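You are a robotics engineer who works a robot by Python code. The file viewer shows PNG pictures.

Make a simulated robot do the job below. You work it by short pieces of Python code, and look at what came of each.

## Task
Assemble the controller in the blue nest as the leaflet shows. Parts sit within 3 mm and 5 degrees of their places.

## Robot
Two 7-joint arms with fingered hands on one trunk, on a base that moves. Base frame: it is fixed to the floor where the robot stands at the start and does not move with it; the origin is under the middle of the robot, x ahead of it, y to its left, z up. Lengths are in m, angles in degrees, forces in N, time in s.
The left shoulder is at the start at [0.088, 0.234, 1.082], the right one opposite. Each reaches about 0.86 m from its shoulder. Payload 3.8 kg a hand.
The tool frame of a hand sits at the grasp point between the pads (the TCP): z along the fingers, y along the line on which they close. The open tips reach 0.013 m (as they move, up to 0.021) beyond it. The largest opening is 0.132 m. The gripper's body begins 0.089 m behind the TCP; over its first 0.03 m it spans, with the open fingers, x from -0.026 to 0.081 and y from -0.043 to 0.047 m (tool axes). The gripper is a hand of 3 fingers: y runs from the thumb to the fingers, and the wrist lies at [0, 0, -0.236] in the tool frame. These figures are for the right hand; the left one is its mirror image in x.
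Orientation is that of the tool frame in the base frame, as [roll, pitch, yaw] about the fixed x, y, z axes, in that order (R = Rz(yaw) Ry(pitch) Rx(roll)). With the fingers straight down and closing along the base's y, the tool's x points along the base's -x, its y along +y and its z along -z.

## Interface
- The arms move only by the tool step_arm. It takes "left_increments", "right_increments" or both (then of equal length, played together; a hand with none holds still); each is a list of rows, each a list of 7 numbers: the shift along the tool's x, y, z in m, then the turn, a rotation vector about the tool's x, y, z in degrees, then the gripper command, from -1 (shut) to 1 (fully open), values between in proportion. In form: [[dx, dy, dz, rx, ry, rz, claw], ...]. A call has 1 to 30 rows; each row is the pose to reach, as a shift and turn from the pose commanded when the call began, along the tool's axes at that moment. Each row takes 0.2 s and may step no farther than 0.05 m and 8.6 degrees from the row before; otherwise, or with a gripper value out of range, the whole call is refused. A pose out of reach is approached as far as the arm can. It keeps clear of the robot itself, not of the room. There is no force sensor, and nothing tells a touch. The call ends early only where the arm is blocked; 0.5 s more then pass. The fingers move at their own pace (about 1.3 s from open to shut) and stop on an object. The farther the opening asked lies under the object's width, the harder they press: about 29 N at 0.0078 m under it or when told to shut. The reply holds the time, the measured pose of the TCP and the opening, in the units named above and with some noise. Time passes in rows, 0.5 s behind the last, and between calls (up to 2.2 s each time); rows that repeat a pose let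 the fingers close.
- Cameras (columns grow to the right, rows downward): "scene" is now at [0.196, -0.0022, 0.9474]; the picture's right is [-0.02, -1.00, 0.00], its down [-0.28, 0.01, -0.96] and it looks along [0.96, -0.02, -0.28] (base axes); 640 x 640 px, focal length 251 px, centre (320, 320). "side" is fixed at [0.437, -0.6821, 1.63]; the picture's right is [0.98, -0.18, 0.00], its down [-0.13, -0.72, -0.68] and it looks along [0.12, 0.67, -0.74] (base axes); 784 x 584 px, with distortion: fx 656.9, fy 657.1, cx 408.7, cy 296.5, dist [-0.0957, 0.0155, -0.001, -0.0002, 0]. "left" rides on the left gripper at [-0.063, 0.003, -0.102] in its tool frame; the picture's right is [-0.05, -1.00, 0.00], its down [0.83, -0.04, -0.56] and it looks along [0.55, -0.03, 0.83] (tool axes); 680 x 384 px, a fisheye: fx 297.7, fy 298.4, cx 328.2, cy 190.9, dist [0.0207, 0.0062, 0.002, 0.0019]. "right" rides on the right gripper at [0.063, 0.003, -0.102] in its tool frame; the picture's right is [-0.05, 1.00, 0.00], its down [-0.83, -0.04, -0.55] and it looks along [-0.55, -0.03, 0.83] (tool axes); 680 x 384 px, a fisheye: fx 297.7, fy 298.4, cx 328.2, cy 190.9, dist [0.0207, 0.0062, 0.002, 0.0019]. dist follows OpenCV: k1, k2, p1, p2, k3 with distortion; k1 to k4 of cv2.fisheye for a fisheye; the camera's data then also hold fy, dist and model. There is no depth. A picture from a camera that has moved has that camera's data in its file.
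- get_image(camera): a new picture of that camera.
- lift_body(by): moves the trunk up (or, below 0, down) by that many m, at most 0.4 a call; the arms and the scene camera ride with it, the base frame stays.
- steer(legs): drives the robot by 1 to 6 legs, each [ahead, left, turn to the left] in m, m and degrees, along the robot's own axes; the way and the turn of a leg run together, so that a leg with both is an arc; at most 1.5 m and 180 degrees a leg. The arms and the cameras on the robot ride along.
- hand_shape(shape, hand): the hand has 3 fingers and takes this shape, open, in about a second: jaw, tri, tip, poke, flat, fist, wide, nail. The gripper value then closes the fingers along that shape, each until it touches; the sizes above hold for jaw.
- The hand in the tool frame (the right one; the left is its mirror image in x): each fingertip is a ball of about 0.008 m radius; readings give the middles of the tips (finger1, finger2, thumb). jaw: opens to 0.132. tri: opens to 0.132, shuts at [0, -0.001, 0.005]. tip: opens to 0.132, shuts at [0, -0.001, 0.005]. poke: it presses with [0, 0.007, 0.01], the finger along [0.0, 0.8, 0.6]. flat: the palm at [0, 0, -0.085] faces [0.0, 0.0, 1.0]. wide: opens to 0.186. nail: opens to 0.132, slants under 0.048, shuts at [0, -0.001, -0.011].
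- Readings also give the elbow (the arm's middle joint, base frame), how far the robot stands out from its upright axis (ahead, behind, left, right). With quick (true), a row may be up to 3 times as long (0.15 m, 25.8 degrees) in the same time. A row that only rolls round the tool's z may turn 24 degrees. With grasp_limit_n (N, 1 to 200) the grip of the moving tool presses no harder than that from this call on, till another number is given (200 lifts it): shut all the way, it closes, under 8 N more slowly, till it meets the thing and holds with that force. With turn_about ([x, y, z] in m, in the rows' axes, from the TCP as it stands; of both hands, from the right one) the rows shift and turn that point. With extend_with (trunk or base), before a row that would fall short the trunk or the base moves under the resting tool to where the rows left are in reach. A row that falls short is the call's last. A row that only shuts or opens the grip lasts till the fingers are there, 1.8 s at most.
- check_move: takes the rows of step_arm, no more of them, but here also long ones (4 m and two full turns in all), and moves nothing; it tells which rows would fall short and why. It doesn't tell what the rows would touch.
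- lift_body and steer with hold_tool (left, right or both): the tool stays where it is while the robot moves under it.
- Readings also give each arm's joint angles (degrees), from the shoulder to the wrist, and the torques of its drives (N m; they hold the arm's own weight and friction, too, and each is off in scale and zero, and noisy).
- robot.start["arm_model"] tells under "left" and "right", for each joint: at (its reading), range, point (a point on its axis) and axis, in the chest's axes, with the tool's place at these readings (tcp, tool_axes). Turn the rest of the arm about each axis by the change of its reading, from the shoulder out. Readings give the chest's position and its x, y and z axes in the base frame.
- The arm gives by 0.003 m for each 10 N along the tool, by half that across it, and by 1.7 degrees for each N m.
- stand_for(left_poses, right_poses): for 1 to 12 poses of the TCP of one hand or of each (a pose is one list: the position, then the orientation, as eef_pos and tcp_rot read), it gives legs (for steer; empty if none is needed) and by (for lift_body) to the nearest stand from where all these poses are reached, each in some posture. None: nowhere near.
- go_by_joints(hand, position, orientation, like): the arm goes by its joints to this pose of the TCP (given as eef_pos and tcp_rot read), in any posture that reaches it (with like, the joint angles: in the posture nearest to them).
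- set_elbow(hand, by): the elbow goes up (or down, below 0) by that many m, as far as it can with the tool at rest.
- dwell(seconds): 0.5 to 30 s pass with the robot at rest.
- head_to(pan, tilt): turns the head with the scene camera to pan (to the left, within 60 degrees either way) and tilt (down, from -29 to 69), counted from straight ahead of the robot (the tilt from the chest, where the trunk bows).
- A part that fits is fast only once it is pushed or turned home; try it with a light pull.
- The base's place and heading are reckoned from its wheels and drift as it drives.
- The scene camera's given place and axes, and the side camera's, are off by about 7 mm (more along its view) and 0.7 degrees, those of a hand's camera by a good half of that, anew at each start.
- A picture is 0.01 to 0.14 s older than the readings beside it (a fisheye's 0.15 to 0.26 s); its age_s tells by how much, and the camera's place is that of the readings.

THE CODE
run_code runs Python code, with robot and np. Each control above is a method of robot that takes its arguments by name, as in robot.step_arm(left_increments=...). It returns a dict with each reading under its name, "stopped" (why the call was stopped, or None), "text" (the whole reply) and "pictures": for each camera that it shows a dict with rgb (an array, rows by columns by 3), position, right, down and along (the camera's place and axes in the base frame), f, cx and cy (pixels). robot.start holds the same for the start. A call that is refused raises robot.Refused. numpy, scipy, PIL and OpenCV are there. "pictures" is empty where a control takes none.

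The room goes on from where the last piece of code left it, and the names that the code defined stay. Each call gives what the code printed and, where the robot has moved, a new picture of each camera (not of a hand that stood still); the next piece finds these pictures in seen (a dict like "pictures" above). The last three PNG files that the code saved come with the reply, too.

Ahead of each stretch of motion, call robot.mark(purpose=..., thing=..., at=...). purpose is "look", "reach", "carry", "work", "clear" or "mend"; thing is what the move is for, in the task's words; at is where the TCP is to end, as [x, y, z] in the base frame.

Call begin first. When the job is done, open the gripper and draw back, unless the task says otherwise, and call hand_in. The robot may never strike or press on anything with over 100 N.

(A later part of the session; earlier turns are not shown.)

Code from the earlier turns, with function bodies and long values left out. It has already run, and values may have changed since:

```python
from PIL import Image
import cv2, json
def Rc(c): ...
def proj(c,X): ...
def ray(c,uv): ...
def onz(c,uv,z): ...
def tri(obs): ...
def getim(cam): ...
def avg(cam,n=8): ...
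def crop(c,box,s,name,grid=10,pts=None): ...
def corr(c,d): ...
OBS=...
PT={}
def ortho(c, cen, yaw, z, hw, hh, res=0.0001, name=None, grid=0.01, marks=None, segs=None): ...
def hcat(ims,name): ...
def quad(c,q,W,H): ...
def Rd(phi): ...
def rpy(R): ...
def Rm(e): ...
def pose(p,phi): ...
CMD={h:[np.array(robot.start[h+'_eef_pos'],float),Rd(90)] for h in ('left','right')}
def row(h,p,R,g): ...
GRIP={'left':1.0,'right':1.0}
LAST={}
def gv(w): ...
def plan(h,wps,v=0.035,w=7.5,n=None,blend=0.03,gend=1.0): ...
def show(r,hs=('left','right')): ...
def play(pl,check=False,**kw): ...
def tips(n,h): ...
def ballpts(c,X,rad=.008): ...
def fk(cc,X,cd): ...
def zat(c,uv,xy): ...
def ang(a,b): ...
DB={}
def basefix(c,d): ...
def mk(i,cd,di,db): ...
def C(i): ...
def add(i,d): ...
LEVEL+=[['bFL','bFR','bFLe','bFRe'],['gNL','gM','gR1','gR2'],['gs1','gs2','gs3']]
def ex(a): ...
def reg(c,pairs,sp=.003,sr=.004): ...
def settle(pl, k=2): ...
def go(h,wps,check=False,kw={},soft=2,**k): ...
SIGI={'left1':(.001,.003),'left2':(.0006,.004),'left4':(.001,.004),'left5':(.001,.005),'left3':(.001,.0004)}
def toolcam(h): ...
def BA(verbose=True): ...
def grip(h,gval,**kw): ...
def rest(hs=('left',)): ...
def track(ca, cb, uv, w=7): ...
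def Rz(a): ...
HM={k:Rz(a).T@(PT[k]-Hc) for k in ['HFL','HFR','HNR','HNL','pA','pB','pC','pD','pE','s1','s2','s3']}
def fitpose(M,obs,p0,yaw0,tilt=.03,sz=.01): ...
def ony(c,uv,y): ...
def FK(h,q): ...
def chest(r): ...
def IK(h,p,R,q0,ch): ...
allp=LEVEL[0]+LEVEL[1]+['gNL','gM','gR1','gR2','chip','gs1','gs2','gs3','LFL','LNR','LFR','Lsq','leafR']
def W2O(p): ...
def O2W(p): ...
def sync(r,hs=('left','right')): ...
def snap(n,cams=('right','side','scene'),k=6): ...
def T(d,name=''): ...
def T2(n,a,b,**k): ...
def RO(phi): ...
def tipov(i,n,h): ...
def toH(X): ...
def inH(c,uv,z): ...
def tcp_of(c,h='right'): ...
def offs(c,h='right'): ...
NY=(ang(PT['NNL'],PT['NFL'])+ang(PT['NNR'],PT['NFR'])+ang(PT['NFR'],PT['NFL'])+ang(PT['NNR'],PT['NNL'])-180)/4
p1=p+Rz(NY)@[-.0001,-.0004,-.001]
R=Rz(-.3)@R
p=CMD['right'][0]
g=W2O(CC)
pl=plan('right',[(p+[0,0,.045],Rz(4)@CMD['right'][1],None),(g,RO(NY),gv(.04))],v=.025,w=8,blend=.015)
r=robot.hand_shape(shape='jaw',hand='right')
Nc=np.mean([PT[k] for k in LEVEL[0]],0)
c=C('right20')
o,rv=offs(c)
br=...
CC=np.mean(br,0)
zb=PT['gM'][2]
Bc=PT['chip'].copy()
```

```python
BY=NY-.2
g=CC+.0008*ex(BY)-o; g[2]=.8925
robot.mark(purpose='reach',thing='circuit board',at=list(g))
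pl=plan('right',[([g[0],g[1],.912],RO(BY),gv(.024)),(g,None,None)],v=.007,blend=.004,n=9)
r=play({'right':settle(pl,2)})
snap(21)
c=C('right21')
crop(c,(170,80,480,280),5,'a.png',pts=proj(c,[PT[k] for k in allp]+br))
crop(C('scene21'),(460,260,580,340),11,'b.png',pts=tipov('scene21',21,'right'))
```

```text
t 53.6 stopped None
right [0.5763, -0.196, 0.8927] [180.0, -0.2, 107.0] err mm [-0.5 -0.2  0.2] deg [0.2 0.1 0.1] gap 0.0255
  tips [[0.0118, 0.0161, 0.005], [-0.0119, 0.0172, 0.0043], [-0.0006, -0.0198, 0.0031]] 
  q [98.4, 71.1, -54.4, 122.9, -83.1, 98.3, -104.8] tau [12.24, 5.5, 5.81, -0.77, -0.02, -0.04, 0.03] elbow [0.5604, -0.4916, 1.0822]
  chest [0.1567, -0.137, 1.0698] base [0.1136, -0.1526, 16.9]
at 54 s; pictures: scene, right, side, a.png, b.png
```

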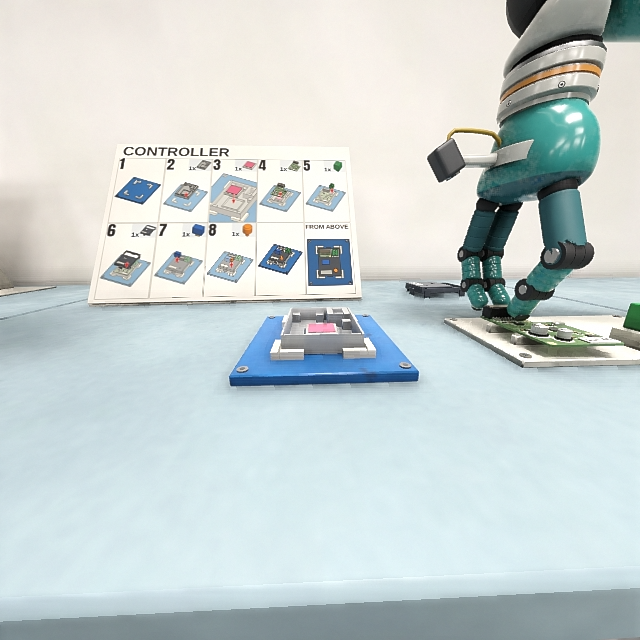

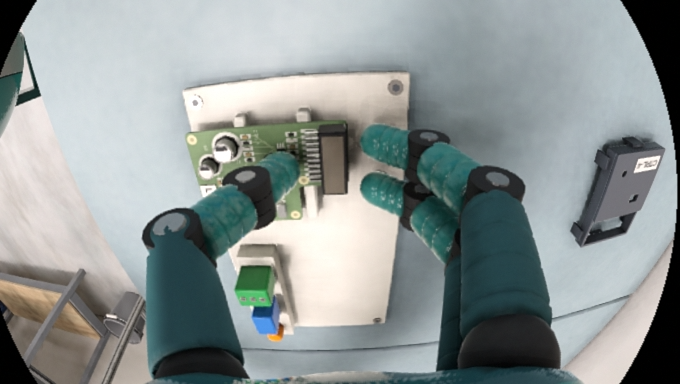

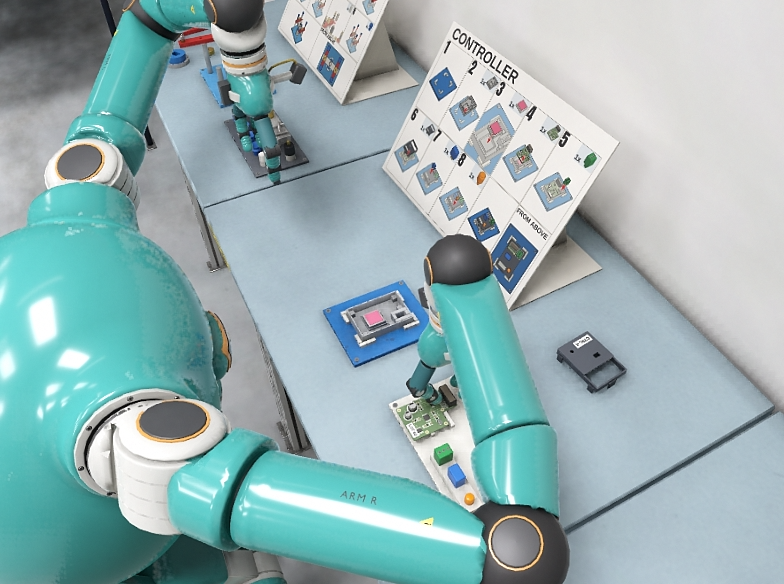

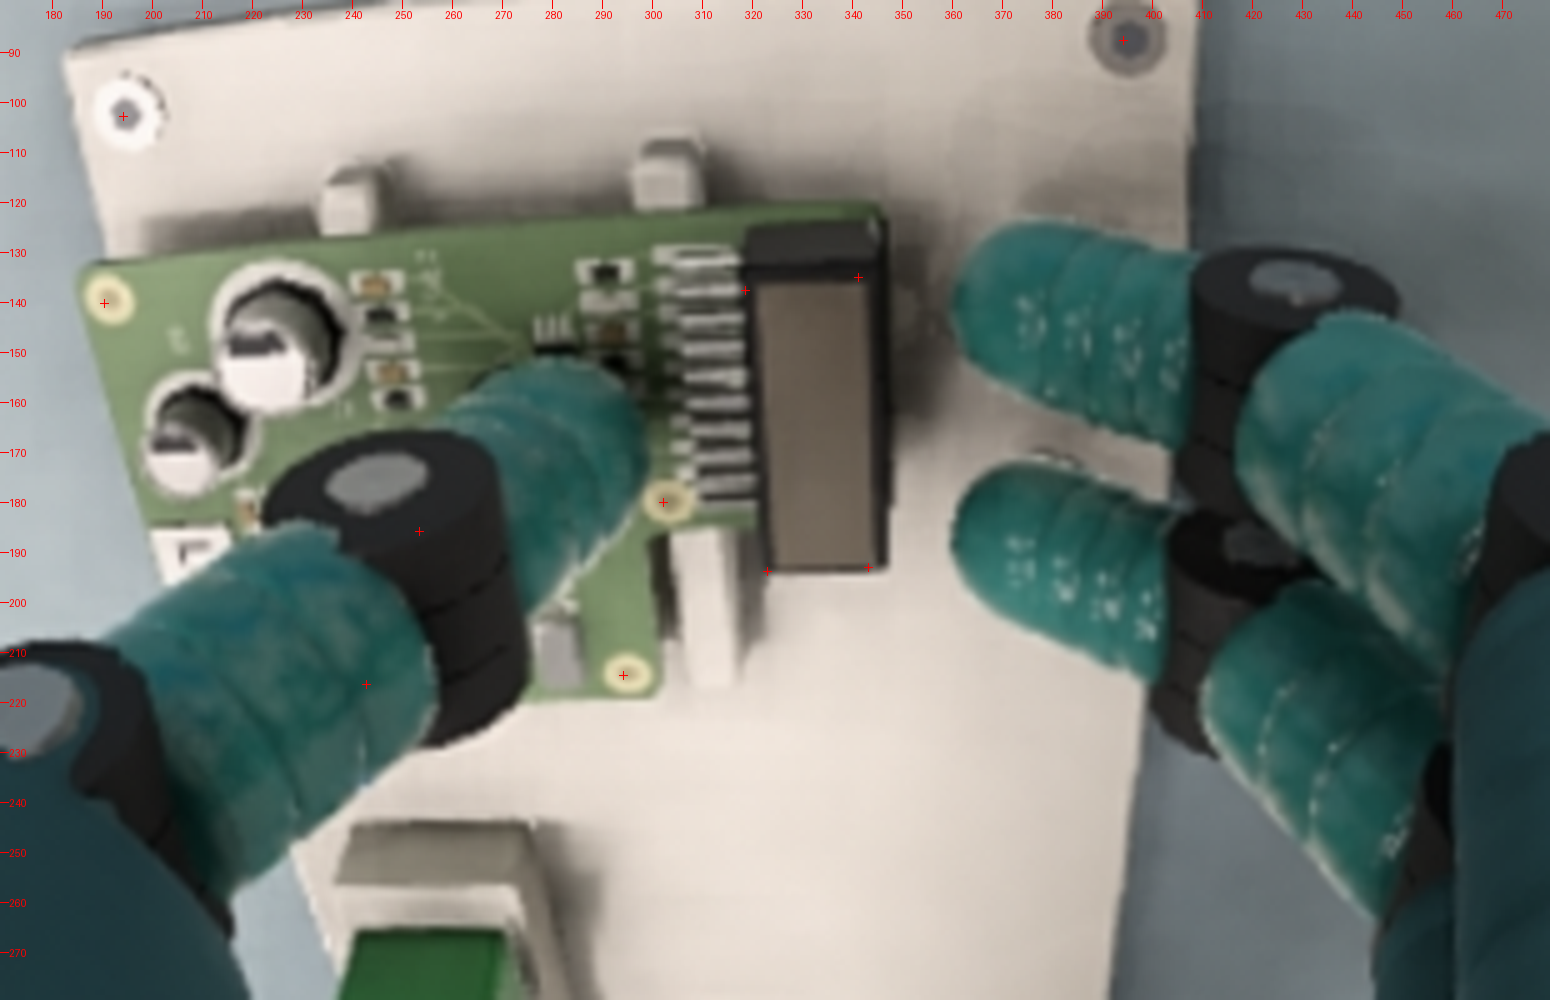

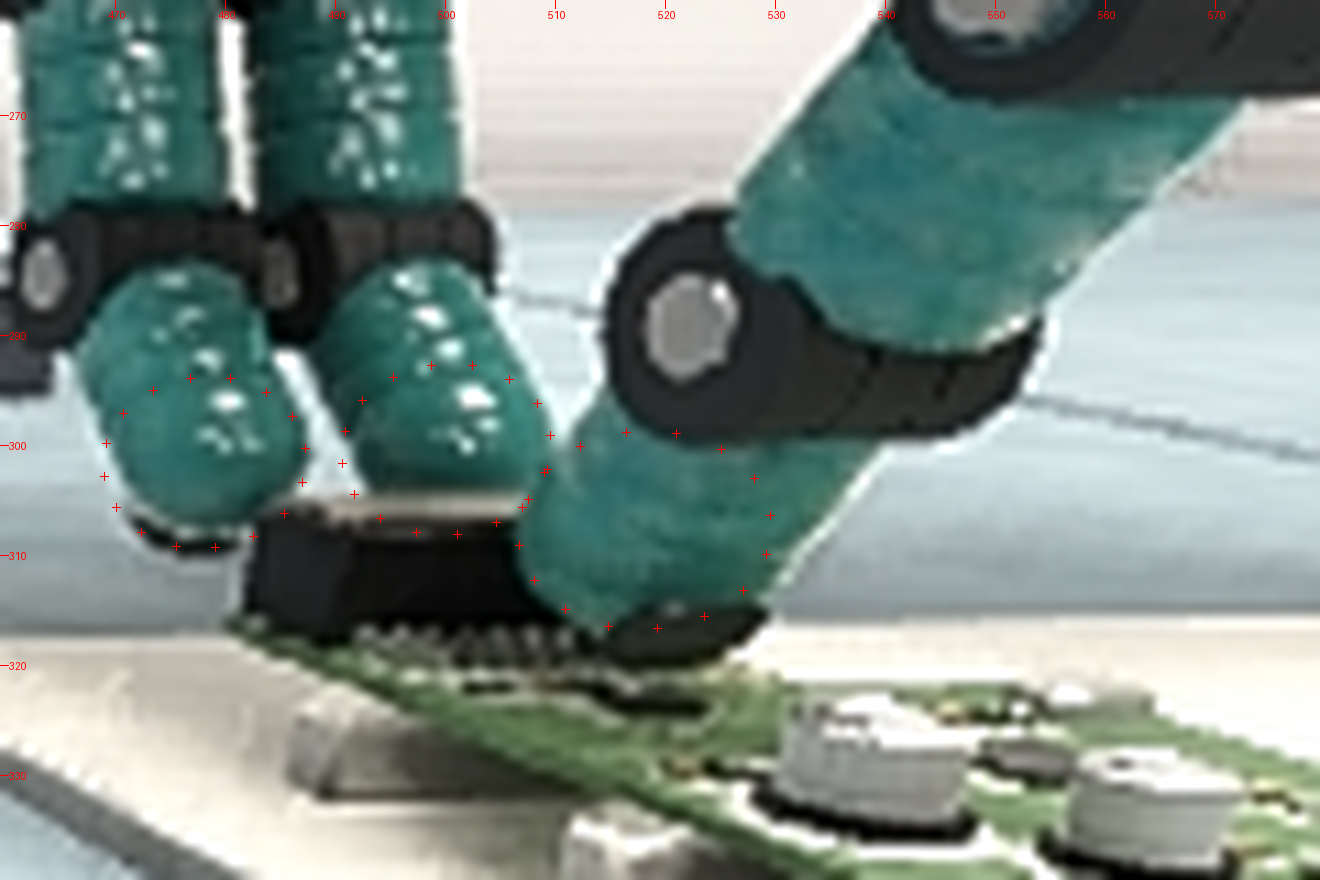

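```python
p,R=CMD['right']; p1=p+[0,0,-.0028]+.0007*ex(BY)
r=play({'right':[(p+(p1-p)*.6,R,gv(.020)),(p1,R,gv(.017)),(p1,R,-1.)]},grasp_limit_n=9)
snap(22,('right','scene'),3)
robot.mark(purpose='carry',thing='circuit board',at=[.535,-.016,.894])
r=play({'right':[(p1+[0,0,z],R,-1.) for z in (.002,.006,.011,.015,.017)]})
snap(23,('right','scene'),4)
crop(C('right22'),(170,100,430,240),3,'t1.png'); crop(C('right23'),(170,100,430,240),3,'t2.png')
hcat([Image.open('t1.png'),Image.open('t2.png')],'a.png')
crop(C('scene22'),(460,260,640,360),4.5,'t1.png'); crop(C('scene23'),(460,260,640,360),4.5,'t2.png')
hcat([Image.open('t1.png'),Image.open('t2.png')],'b.png')
import os; os.remove('t1.png'); os.remove('t2.png')
```

```text
t 55.1 stopped None
right [0.5775, -0.1961, 0.8893] [180.0, -0.2, 107.0] err mm [ 0.1 -0.5 -0.4] deg [0.2 0.1 0.1] gap 0.0133
  tips [[0.0118, 0.0126, 0.0044], [-0.0115, 0.0117, 0.0043], [0.001, -0.0134, 0.0035]] 
  q [98.0, 71.1, -54.5, 123.0, -83.5, 98.0, -104.8] tau [12.48, 5.73, 5.68, -0.6, 0.07, -0.04, 0.02] elbow [0.5576, -0.4914, 1.0814]
  chest [0.1567, -0.137, 1.0698] base [0.1136, -0.1526, 16.9]
t 56.4 stopped None
right [0.5783, -0.1961, 0.9076] [180.0, -0.2, 107.0] err mm [ 0.9 -0.5  0.9] deg [0.2 0.1 0.1] gap 0.013
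  tips [[0.012, 0.0121, 0.0038], [-0.0115, 0.0117, 0.0043], [0.001, -0.0134, 0.0035]] 
  q [99.8, 71.2, -53.4, 122.3, -81.4, 99.7, -104.8] tau [12.71, 5.69, 6.04, -1.13, 0.04, -0.03, -0.03] elbow [0.5587, -0.4895, 1.088]
  chest [0.1567, -0.137, 1.0698] base [0.1136, -0.1526, 16.9]
at 56 s; pictures: scene, right, side, a.png, b.png
```

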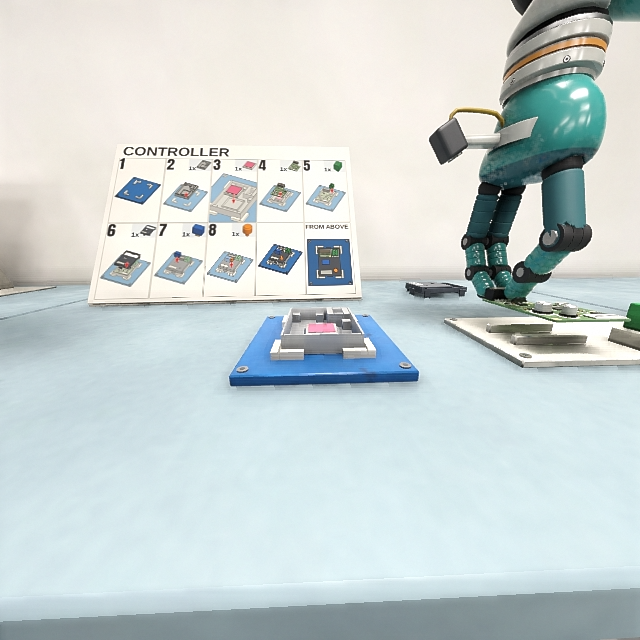

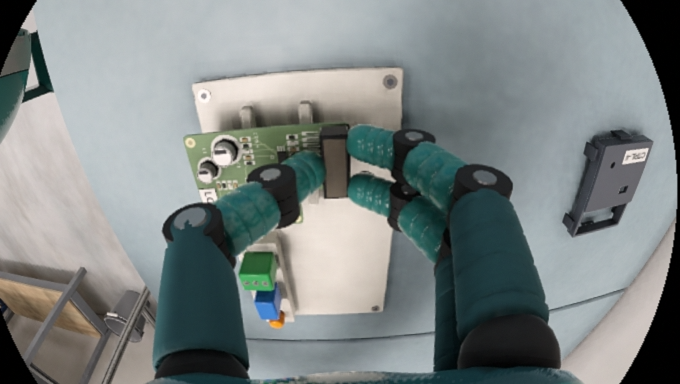

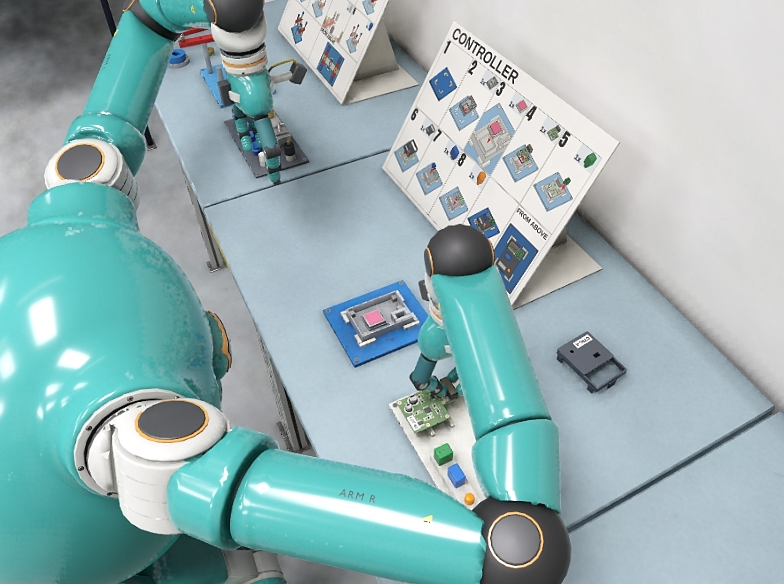

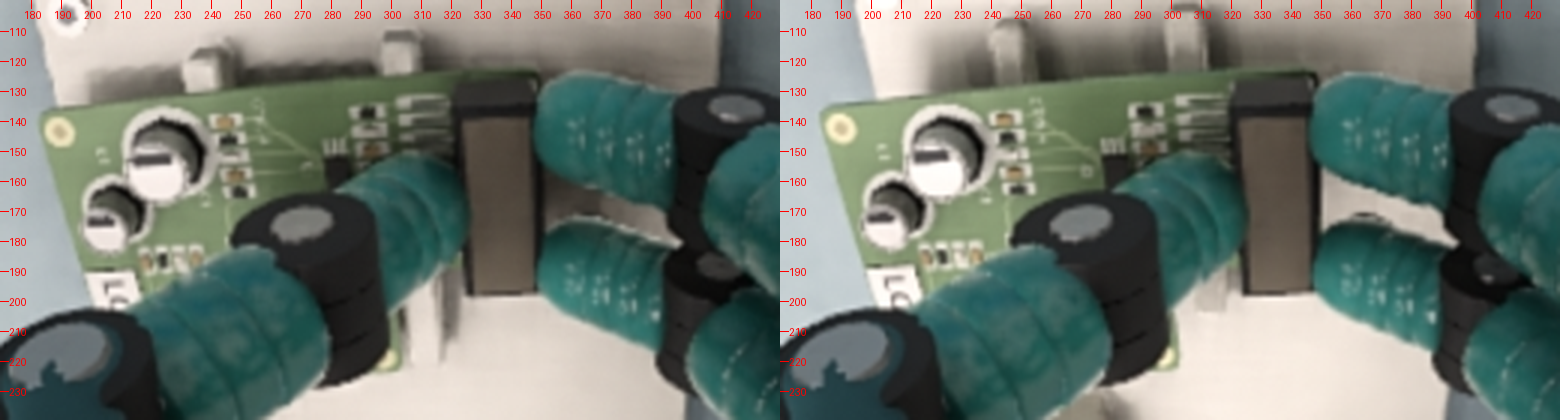

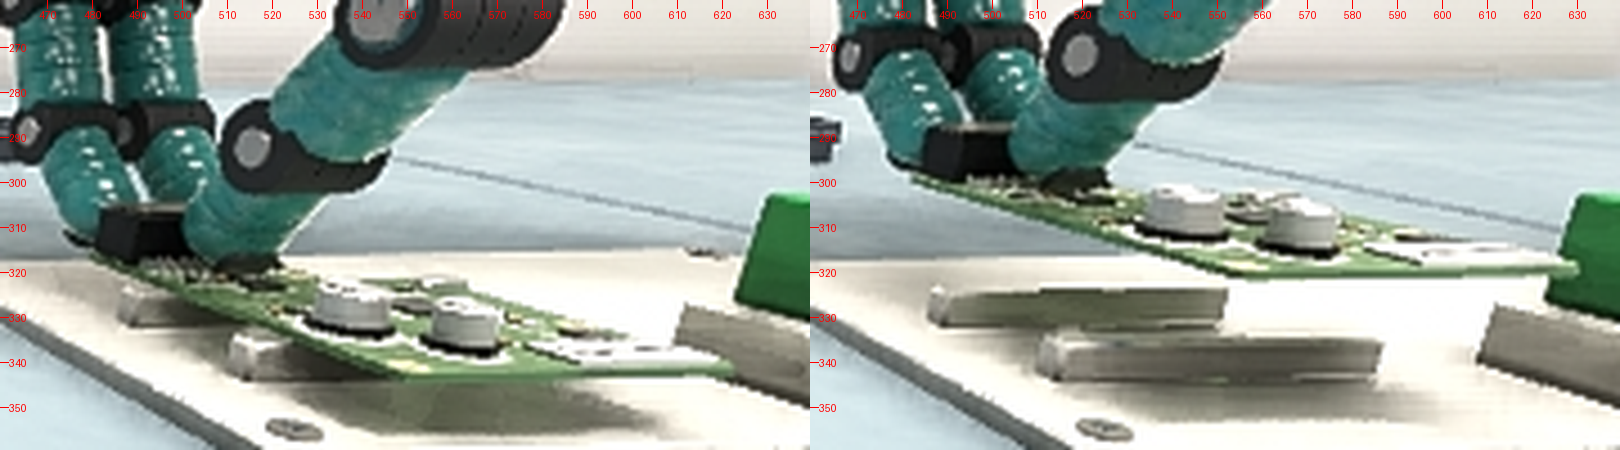

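```python
BM={k:Rz(BY).T@(PT[k]-Bc)-[.00815,.0041,0] for k in ['gNL','gM','gR1','gR2','chip']}
dz=Bc[2]-zb
for k in BM: BM[k][2]+=dz
for k,v in zip(['cNL','cFL','cFR','cNR'],br): BM[k]=Rz(BY).T@(v-Bc)-[.00815,.0041,-dz]
print({k:np.round(v*1000,1) for k,v in BM.items()})
p,R=CMD['right']
bc_now=Bc+Rz(BY)@[.00815,.0041,0]
d=(Nc+Rz(NY)@[.0005,-.0003,0])-bc_now; g=p+d; g[2]=.903
robot.mark(purpose='carry',thing='circuit board',at=[g[0],g[1],.894])
r=go('right',[(p+d*.15*[1,1,0]+[0,0,.004],None,None),(np.r_[(p+d*.9)[:2],.909],None,None),(g,None,None)],v=.02,blend=.01)
rest(['right']); snap(24)
c=C('right24')
crop(c,(150,70,430,270),5.5,'a.png',pts=proj(c,[PT[k] for k in LEVEL[0]+LEVEL[6]]))
crop(C('scene24'),(230,260,420,390),7,'b.png')
crop(C('side24'),(315,270,445,375),9,'c.png')
```

```text
{'gNL': array([-35.8,  23.2,  -0. ]), 'gM': array([16.8, -2.4,  0. ]), 'gR1': array([ 10.4, -23.5,   0. ]), 'gR2': array([-18.1, -23.6,   0. ]), 'chip': array([-8.1, -4.1,  0.6]), 'cNL': array([26.9, 24.4, 11.4]), 'cFL': array([36.3, 25. , 11.2]), 'cFR': array([36.4, -3.4, 11.4]), 'cNR': array([27.1, -3.6, 11. ])}
t 59.1 stopped None
right [0.5361, -0.0165, 0.9023] [180.0, -0.1, 107.0] err mm [-0.2 -2.3 -0.7] deg [0.1 0.  0.1] gap 0.013
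  tips [[0.012, 0.0121, 0.0038], [-0.0115, 0.0117, 0.0043], [0.001, -0.0134, 0.0035]] 
  q [114.1, 39.8, -64.8, 103.6, -85.7, 98.6, -90.8] tau [16.16, 4.23, 6.62, -0.49, -0.06, -0.06, 0.01] elbow [0.5887, -0.3077, 1.0924]
  chest [0.1567, -0.1369, 1.0696] base [0.1136, -0.1526, 16.9]
t 59.6 stopped None
right [0.5361, -0.0165, 0.9024] [180.0, -0.2, 107.0] err mm [-0.2 -2.3 -0.6] deg [0.2 0.1 0.1] gap 0.013
  tips [[0.012, 0.0121, 0.0038], [-0.0115, 0.0117, 0.0043], [0.001, -0.0134, 0.0035]] 
  q [114.1, 39.9, -64.8, 103.6, -85.7, 98.6, -90.8] tau [15.64, 4.87, 6.38, -0.55, 0.0, -0.01, 0.01] elbow [0.5887, -0.3077, 1.0924]
  chest [0.1567, -0.1369, 1.0696] base [0.1136, -0.1526, 16.9]
at 60 s; pictures: scene, right, side, a.png, b.png, c.png
```

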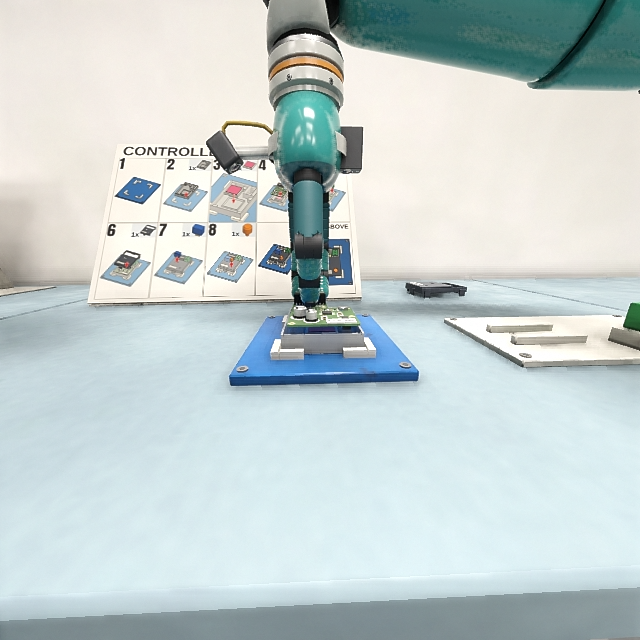

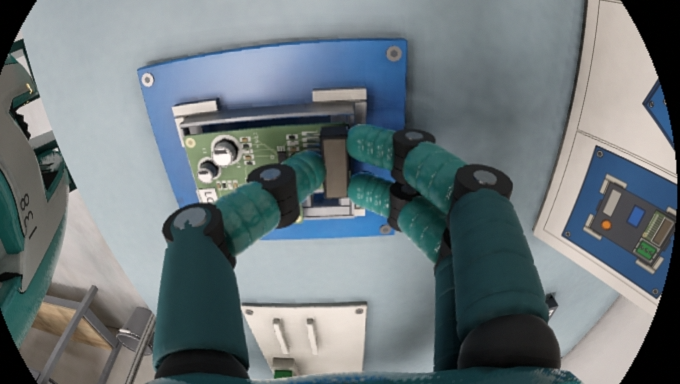

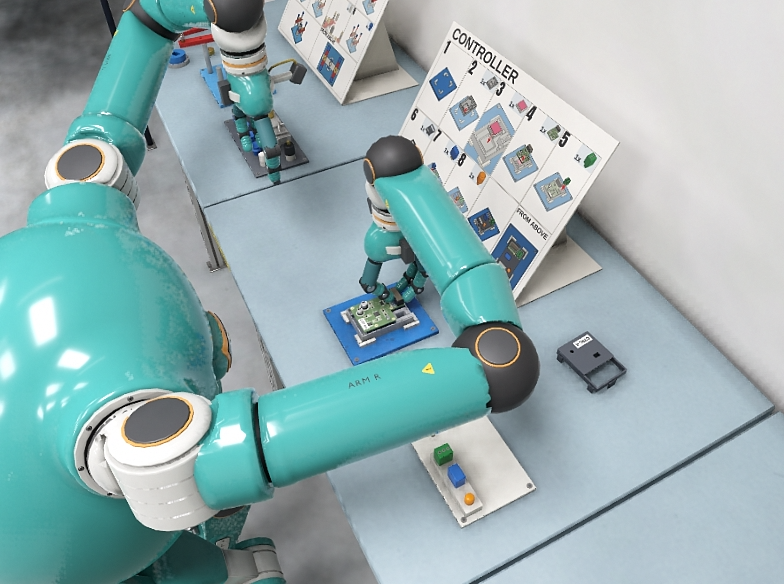

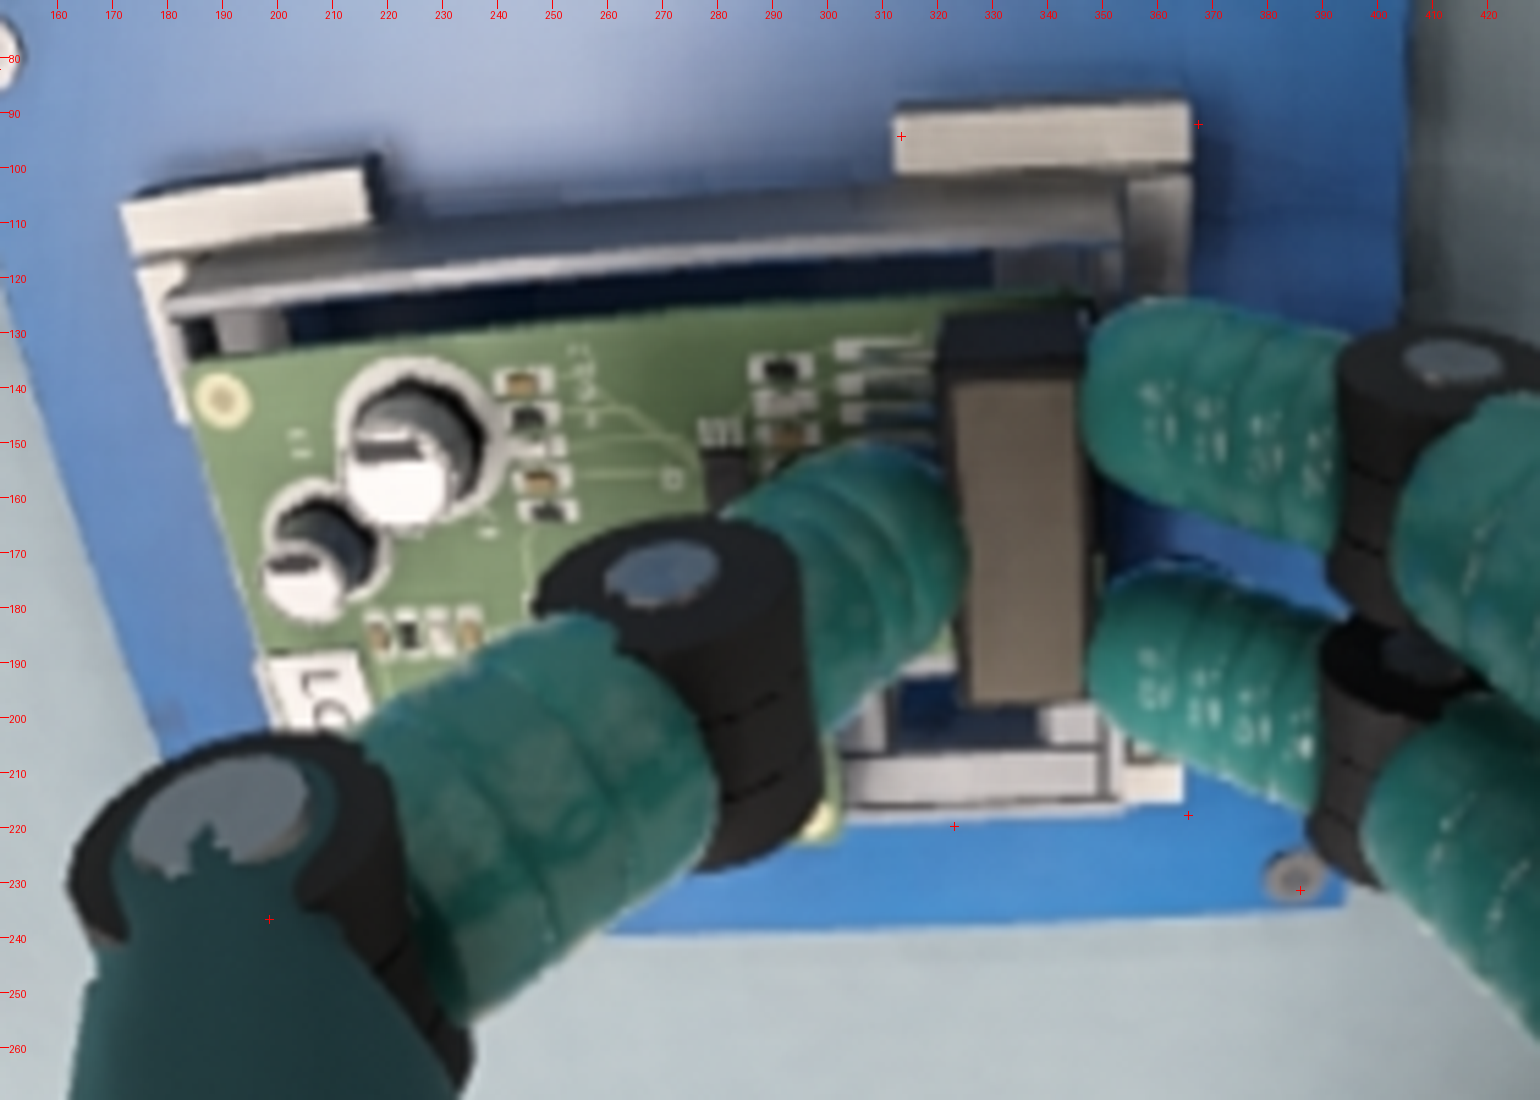

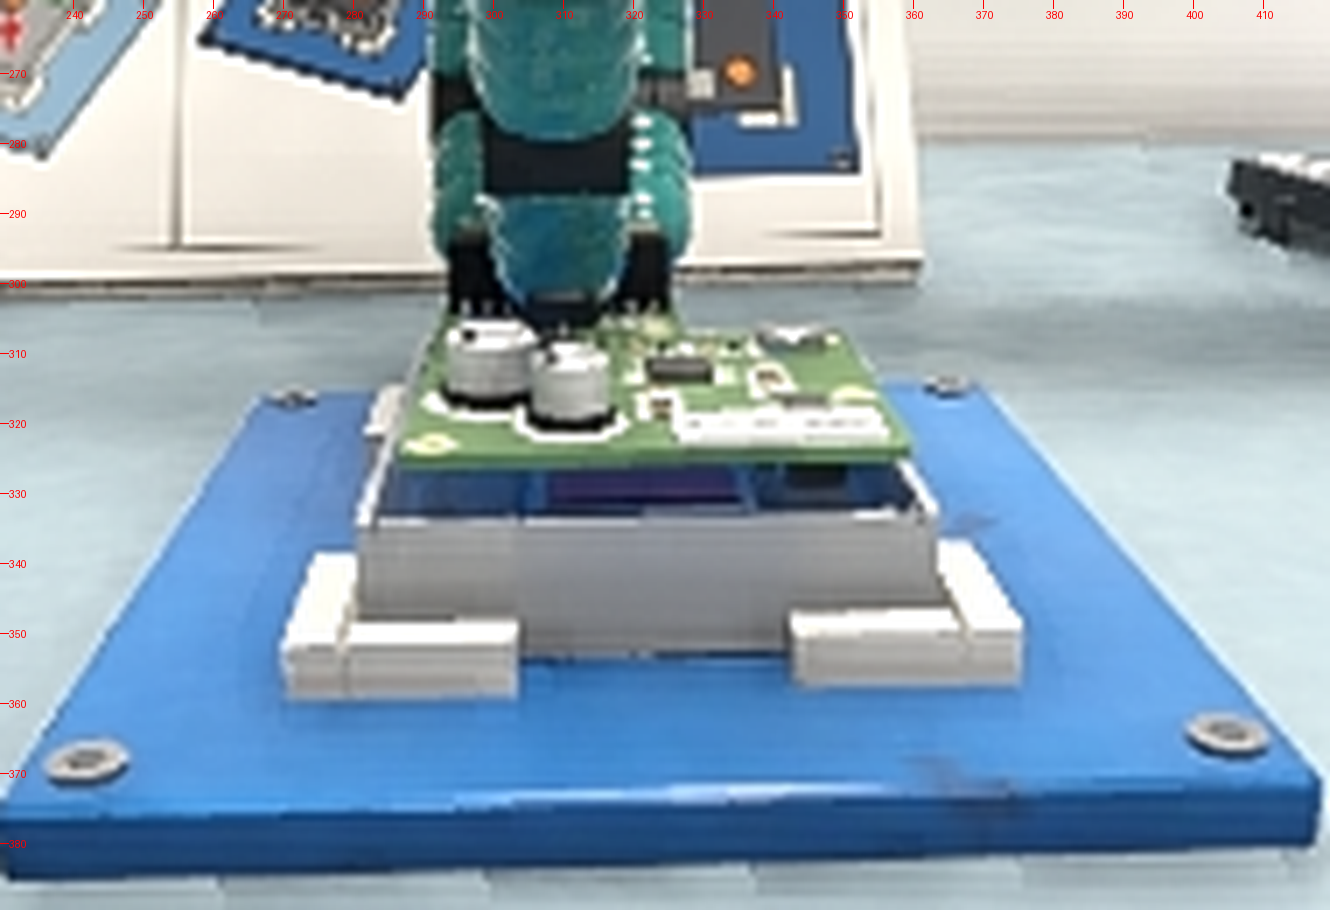

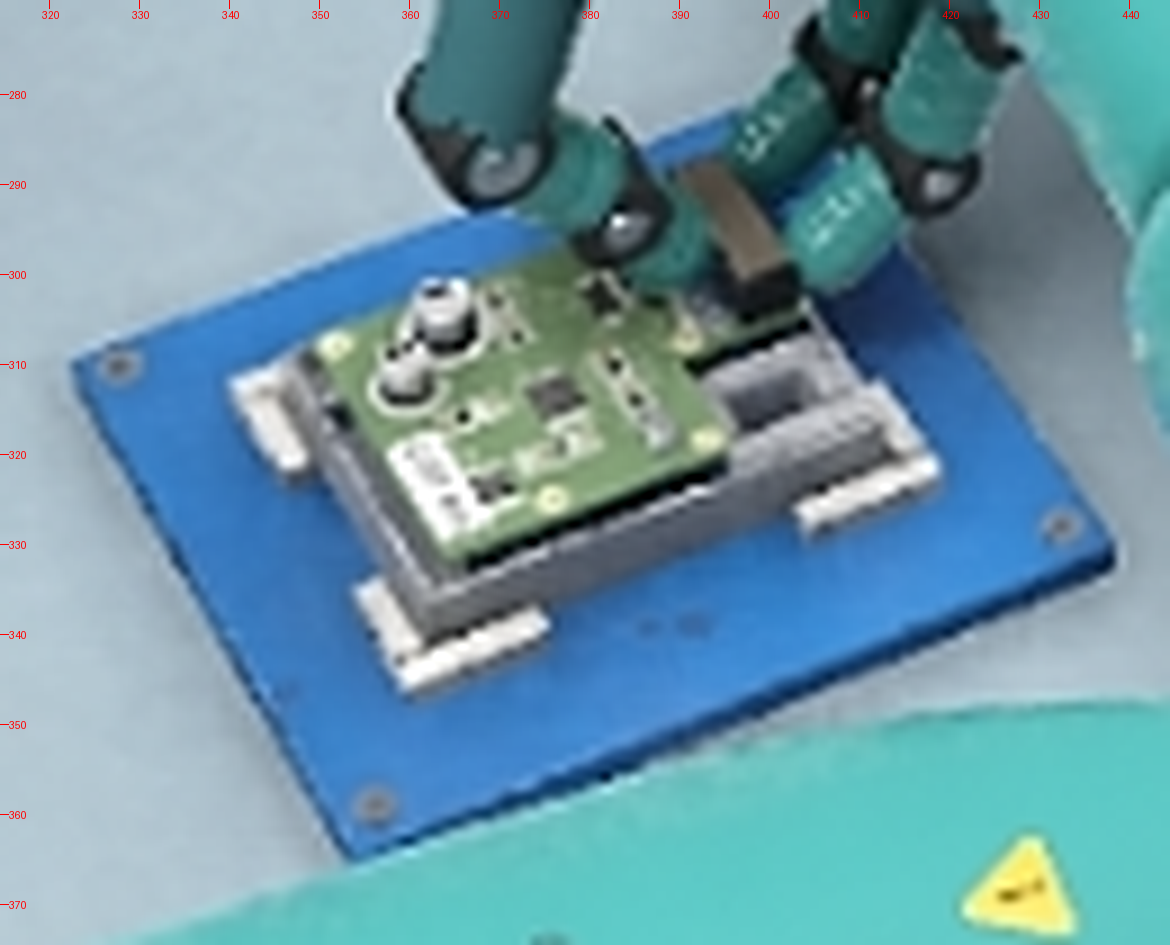

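```python
def blob(c,uv,w=4,dark=True):
    # refine the centre of a small round mark
    g=cv2.cvtColor(c['rgb'],cv2.COLOR_RGB2GRAY).astype(np.float32); u=np.array(uv,float)
    for i in range(6):
        P=cv2.getRectSubPix(g,(2*w+1,2*w+1),(float(u[0]),float(u[1]))); y,x=np.mgrid[-w:w+1,-w:w+1]; m=(x*x+y*y<=w*w)
        W=(np.median(P[m])-P) if dark else (P-np.median(P[m])); W=np.clip(W,0,None)*m
        u+=[(W*x).sum()/W.sum(),(W*y).sum()/W.sum()]
    return u
c=C('right24'); print(blob(c,(147.7,79.5),4),blob(c,(393.5,53.5),5),blob(c,(385,229.3),3))
cr=reg(c,[('NNL',blob(c,(147.7,79.5),4)),('NFL',blob(c,(393.5,53.5),5)),('NFR',(385,229.3)),('bFL',(365.8,88.3)),('bFLe',(311.7,90.6)),('bFR',(364.4,215))],sr=.003)
o,rv=offs(cr)
cs=reg(C('scene24'),[('NNL',(241.8,368.2)),('NNR',(404.8,364.3)),('NFL',(271.2,316.2)),('NFR',(365,314.6))],sp=.001,sr=.002)
cd=reg(C('side24'),[('NNL',(327.7,310.2)),('NNR',(356.3,359)),('NFR',(432.3,328))],sp=.001,sr=.001)
hp,hR=fitpose(HM,[(cr,'HFL',(179.2,123.3)),(cr,'HFR',(353.5,110.7)),(cr,'HNR',(353.7,217.5)),(cr,'s3',(348.7,214.7)) if 0 else (cr,[.039,-.0273,0],(348.7,214.7)),(cs,'HFL',(280.3,334.8)),(cs,'HNL',(363.6,332.6)),(cd,'HNL',(362,335.8))],Nc+[0,0,.0148],17.2,tilt=.002)
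print('housing rel nest',Rz(NY).T@(hp-Nc)*1000)
bp,bR=fitpose(BM,[(cr,'gNL',(190,142.4)),(cr,'cNL',(323,139)),(cr,'cFL',(345.2,138)),(cr,'cFR',(346.7,196.7)),(cr,'cNR',(326,197.2)),(cr,'gR1',(297.5,218.5)),
 (cs,'gNL',(290.8,322.6)),(cs,'gR2',(351.4,315.5)),(cs,'gM',(323,306)),(cd,'gNL',(351.8,307.8)),(cd,'gM',(390.7,307)),(cd,'gR1',(393,318.3)),(cd,'gR2',(375.9,324.9)),(cd,'chip',(376.3,313.5))],Nc+[0,0,.02],17.2)
print('board in housing',toH(bp)*1000)
for q in [(-.0388,.027),(-.0388,-.027),(.0388,.027),(.014,-.027)]: print(np.round(toH(bp+bR@[q[0],q[1],-.0016])*1000,1))
quad(c,[(595,146),(680,181),(660,300),(561,237)],700,900).transpose(Image.ROTATE_90).save('a.png')
```

```text
[146.8978  79.4904] [393.6296  53.2929] [385.0941 229.3904]
shift [ 1.1 -1.4  0.1] [-0.04  0.03  0.03] res 0.4
true tcp [ 0.537  -0.0169  0.9025] minus cmd mm [ 0.7 -2.8 -0.5] deg [0.11 0.12 0.25]
shift [-0.1  0.3  0. ] [-0.01 -0.01 -0.01] res 0.2
shift [-0.   0.   0.1] [0.01 0.   0.  ] res 0.3
pos [ 0.5086 -0.035   0.8836] tilt [-0.05 -0.1 ] yaw 16.61 res px [ 0.8  0.8 -0.4  0.5 -0.5 -0.4 -0.1 -0.7 -0.1 -0.9 -0.9  0.  -0.  -0.1]
housing rel nest [ 0.4692  0.1384 15.0173]
pos [ 0.5099 -0.0356  0.8897] tilt [-0.12  0.12] yaw 17.07 res px [-0.  -0.1 -0.7  0.9  0.4 -0.7  0.6 -0.1  0.5  0.2 -1.  -0.3  0.4  0.3 -0.2 -0.1 -0.   0.2  0.1 -0.1  0.1  0.1  0.3 -0.3 -0.1 -0.1 -0.  -0.2]
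board in housing [ 1.0533 -0.9223  6.0312]
[-38.   25.8   4.6]
[-37.5 -28.2   4.6]
[39.6 26.4  4.3]
[ 15.3 -27.8   4.4]
at 60 s; pictures: a.png
```

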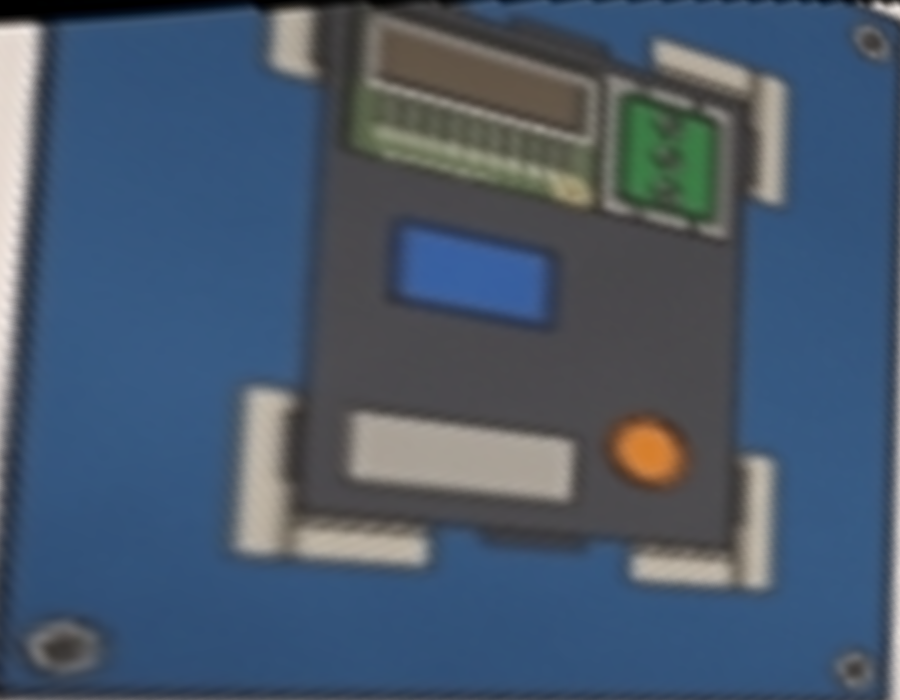

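```python
HY=np.degrees(np.arctan2(hR[1,0],hR[0,0]))
p,R=CMD['right']; p1=p+Rz(HY)@[-.00097,.00066,-.0034]
r=go('right',[(p1,Rz(-.4)@R,None)],v=.003,soft=3)
snap(25)
crop(C('right25'),(150,70,430,270),5.5,'a.png')
crop(C('scene25'),(260,290,390,370),11,'b.png')
crop(C('side25'),(335,280,425,350),14,'c.png')
```

```text
t 60.7 stopped None
right [0.5366, -0.0154, 0.8993] [-180.0, -0.2, 106.4] err mm [ 1.4 -1.6 -0.3] deg [ 0.2  0.1 -0.1] gap 0.013
  tips [[0.012, 0.0121, 0.0038], [-0.0115, 0.0117, 0.0043], [0.001, -0.0134, 0.0035]] 
  q [113.8, 39.8, -65.0, 103.9, -86.1, 98.3, -90.1] tau [15.68, 4.11, 6.53, -0.26, -0.05, -0.11, 0.0] elbow [0.5895, -0.3035, 1.0891]
  chest [0.1567, -0.137, 1.0696] base [0.1136, -0.1526, 16.9]
at 61 s; pictures: scene, right, side, a.png, b.png, c.png
```

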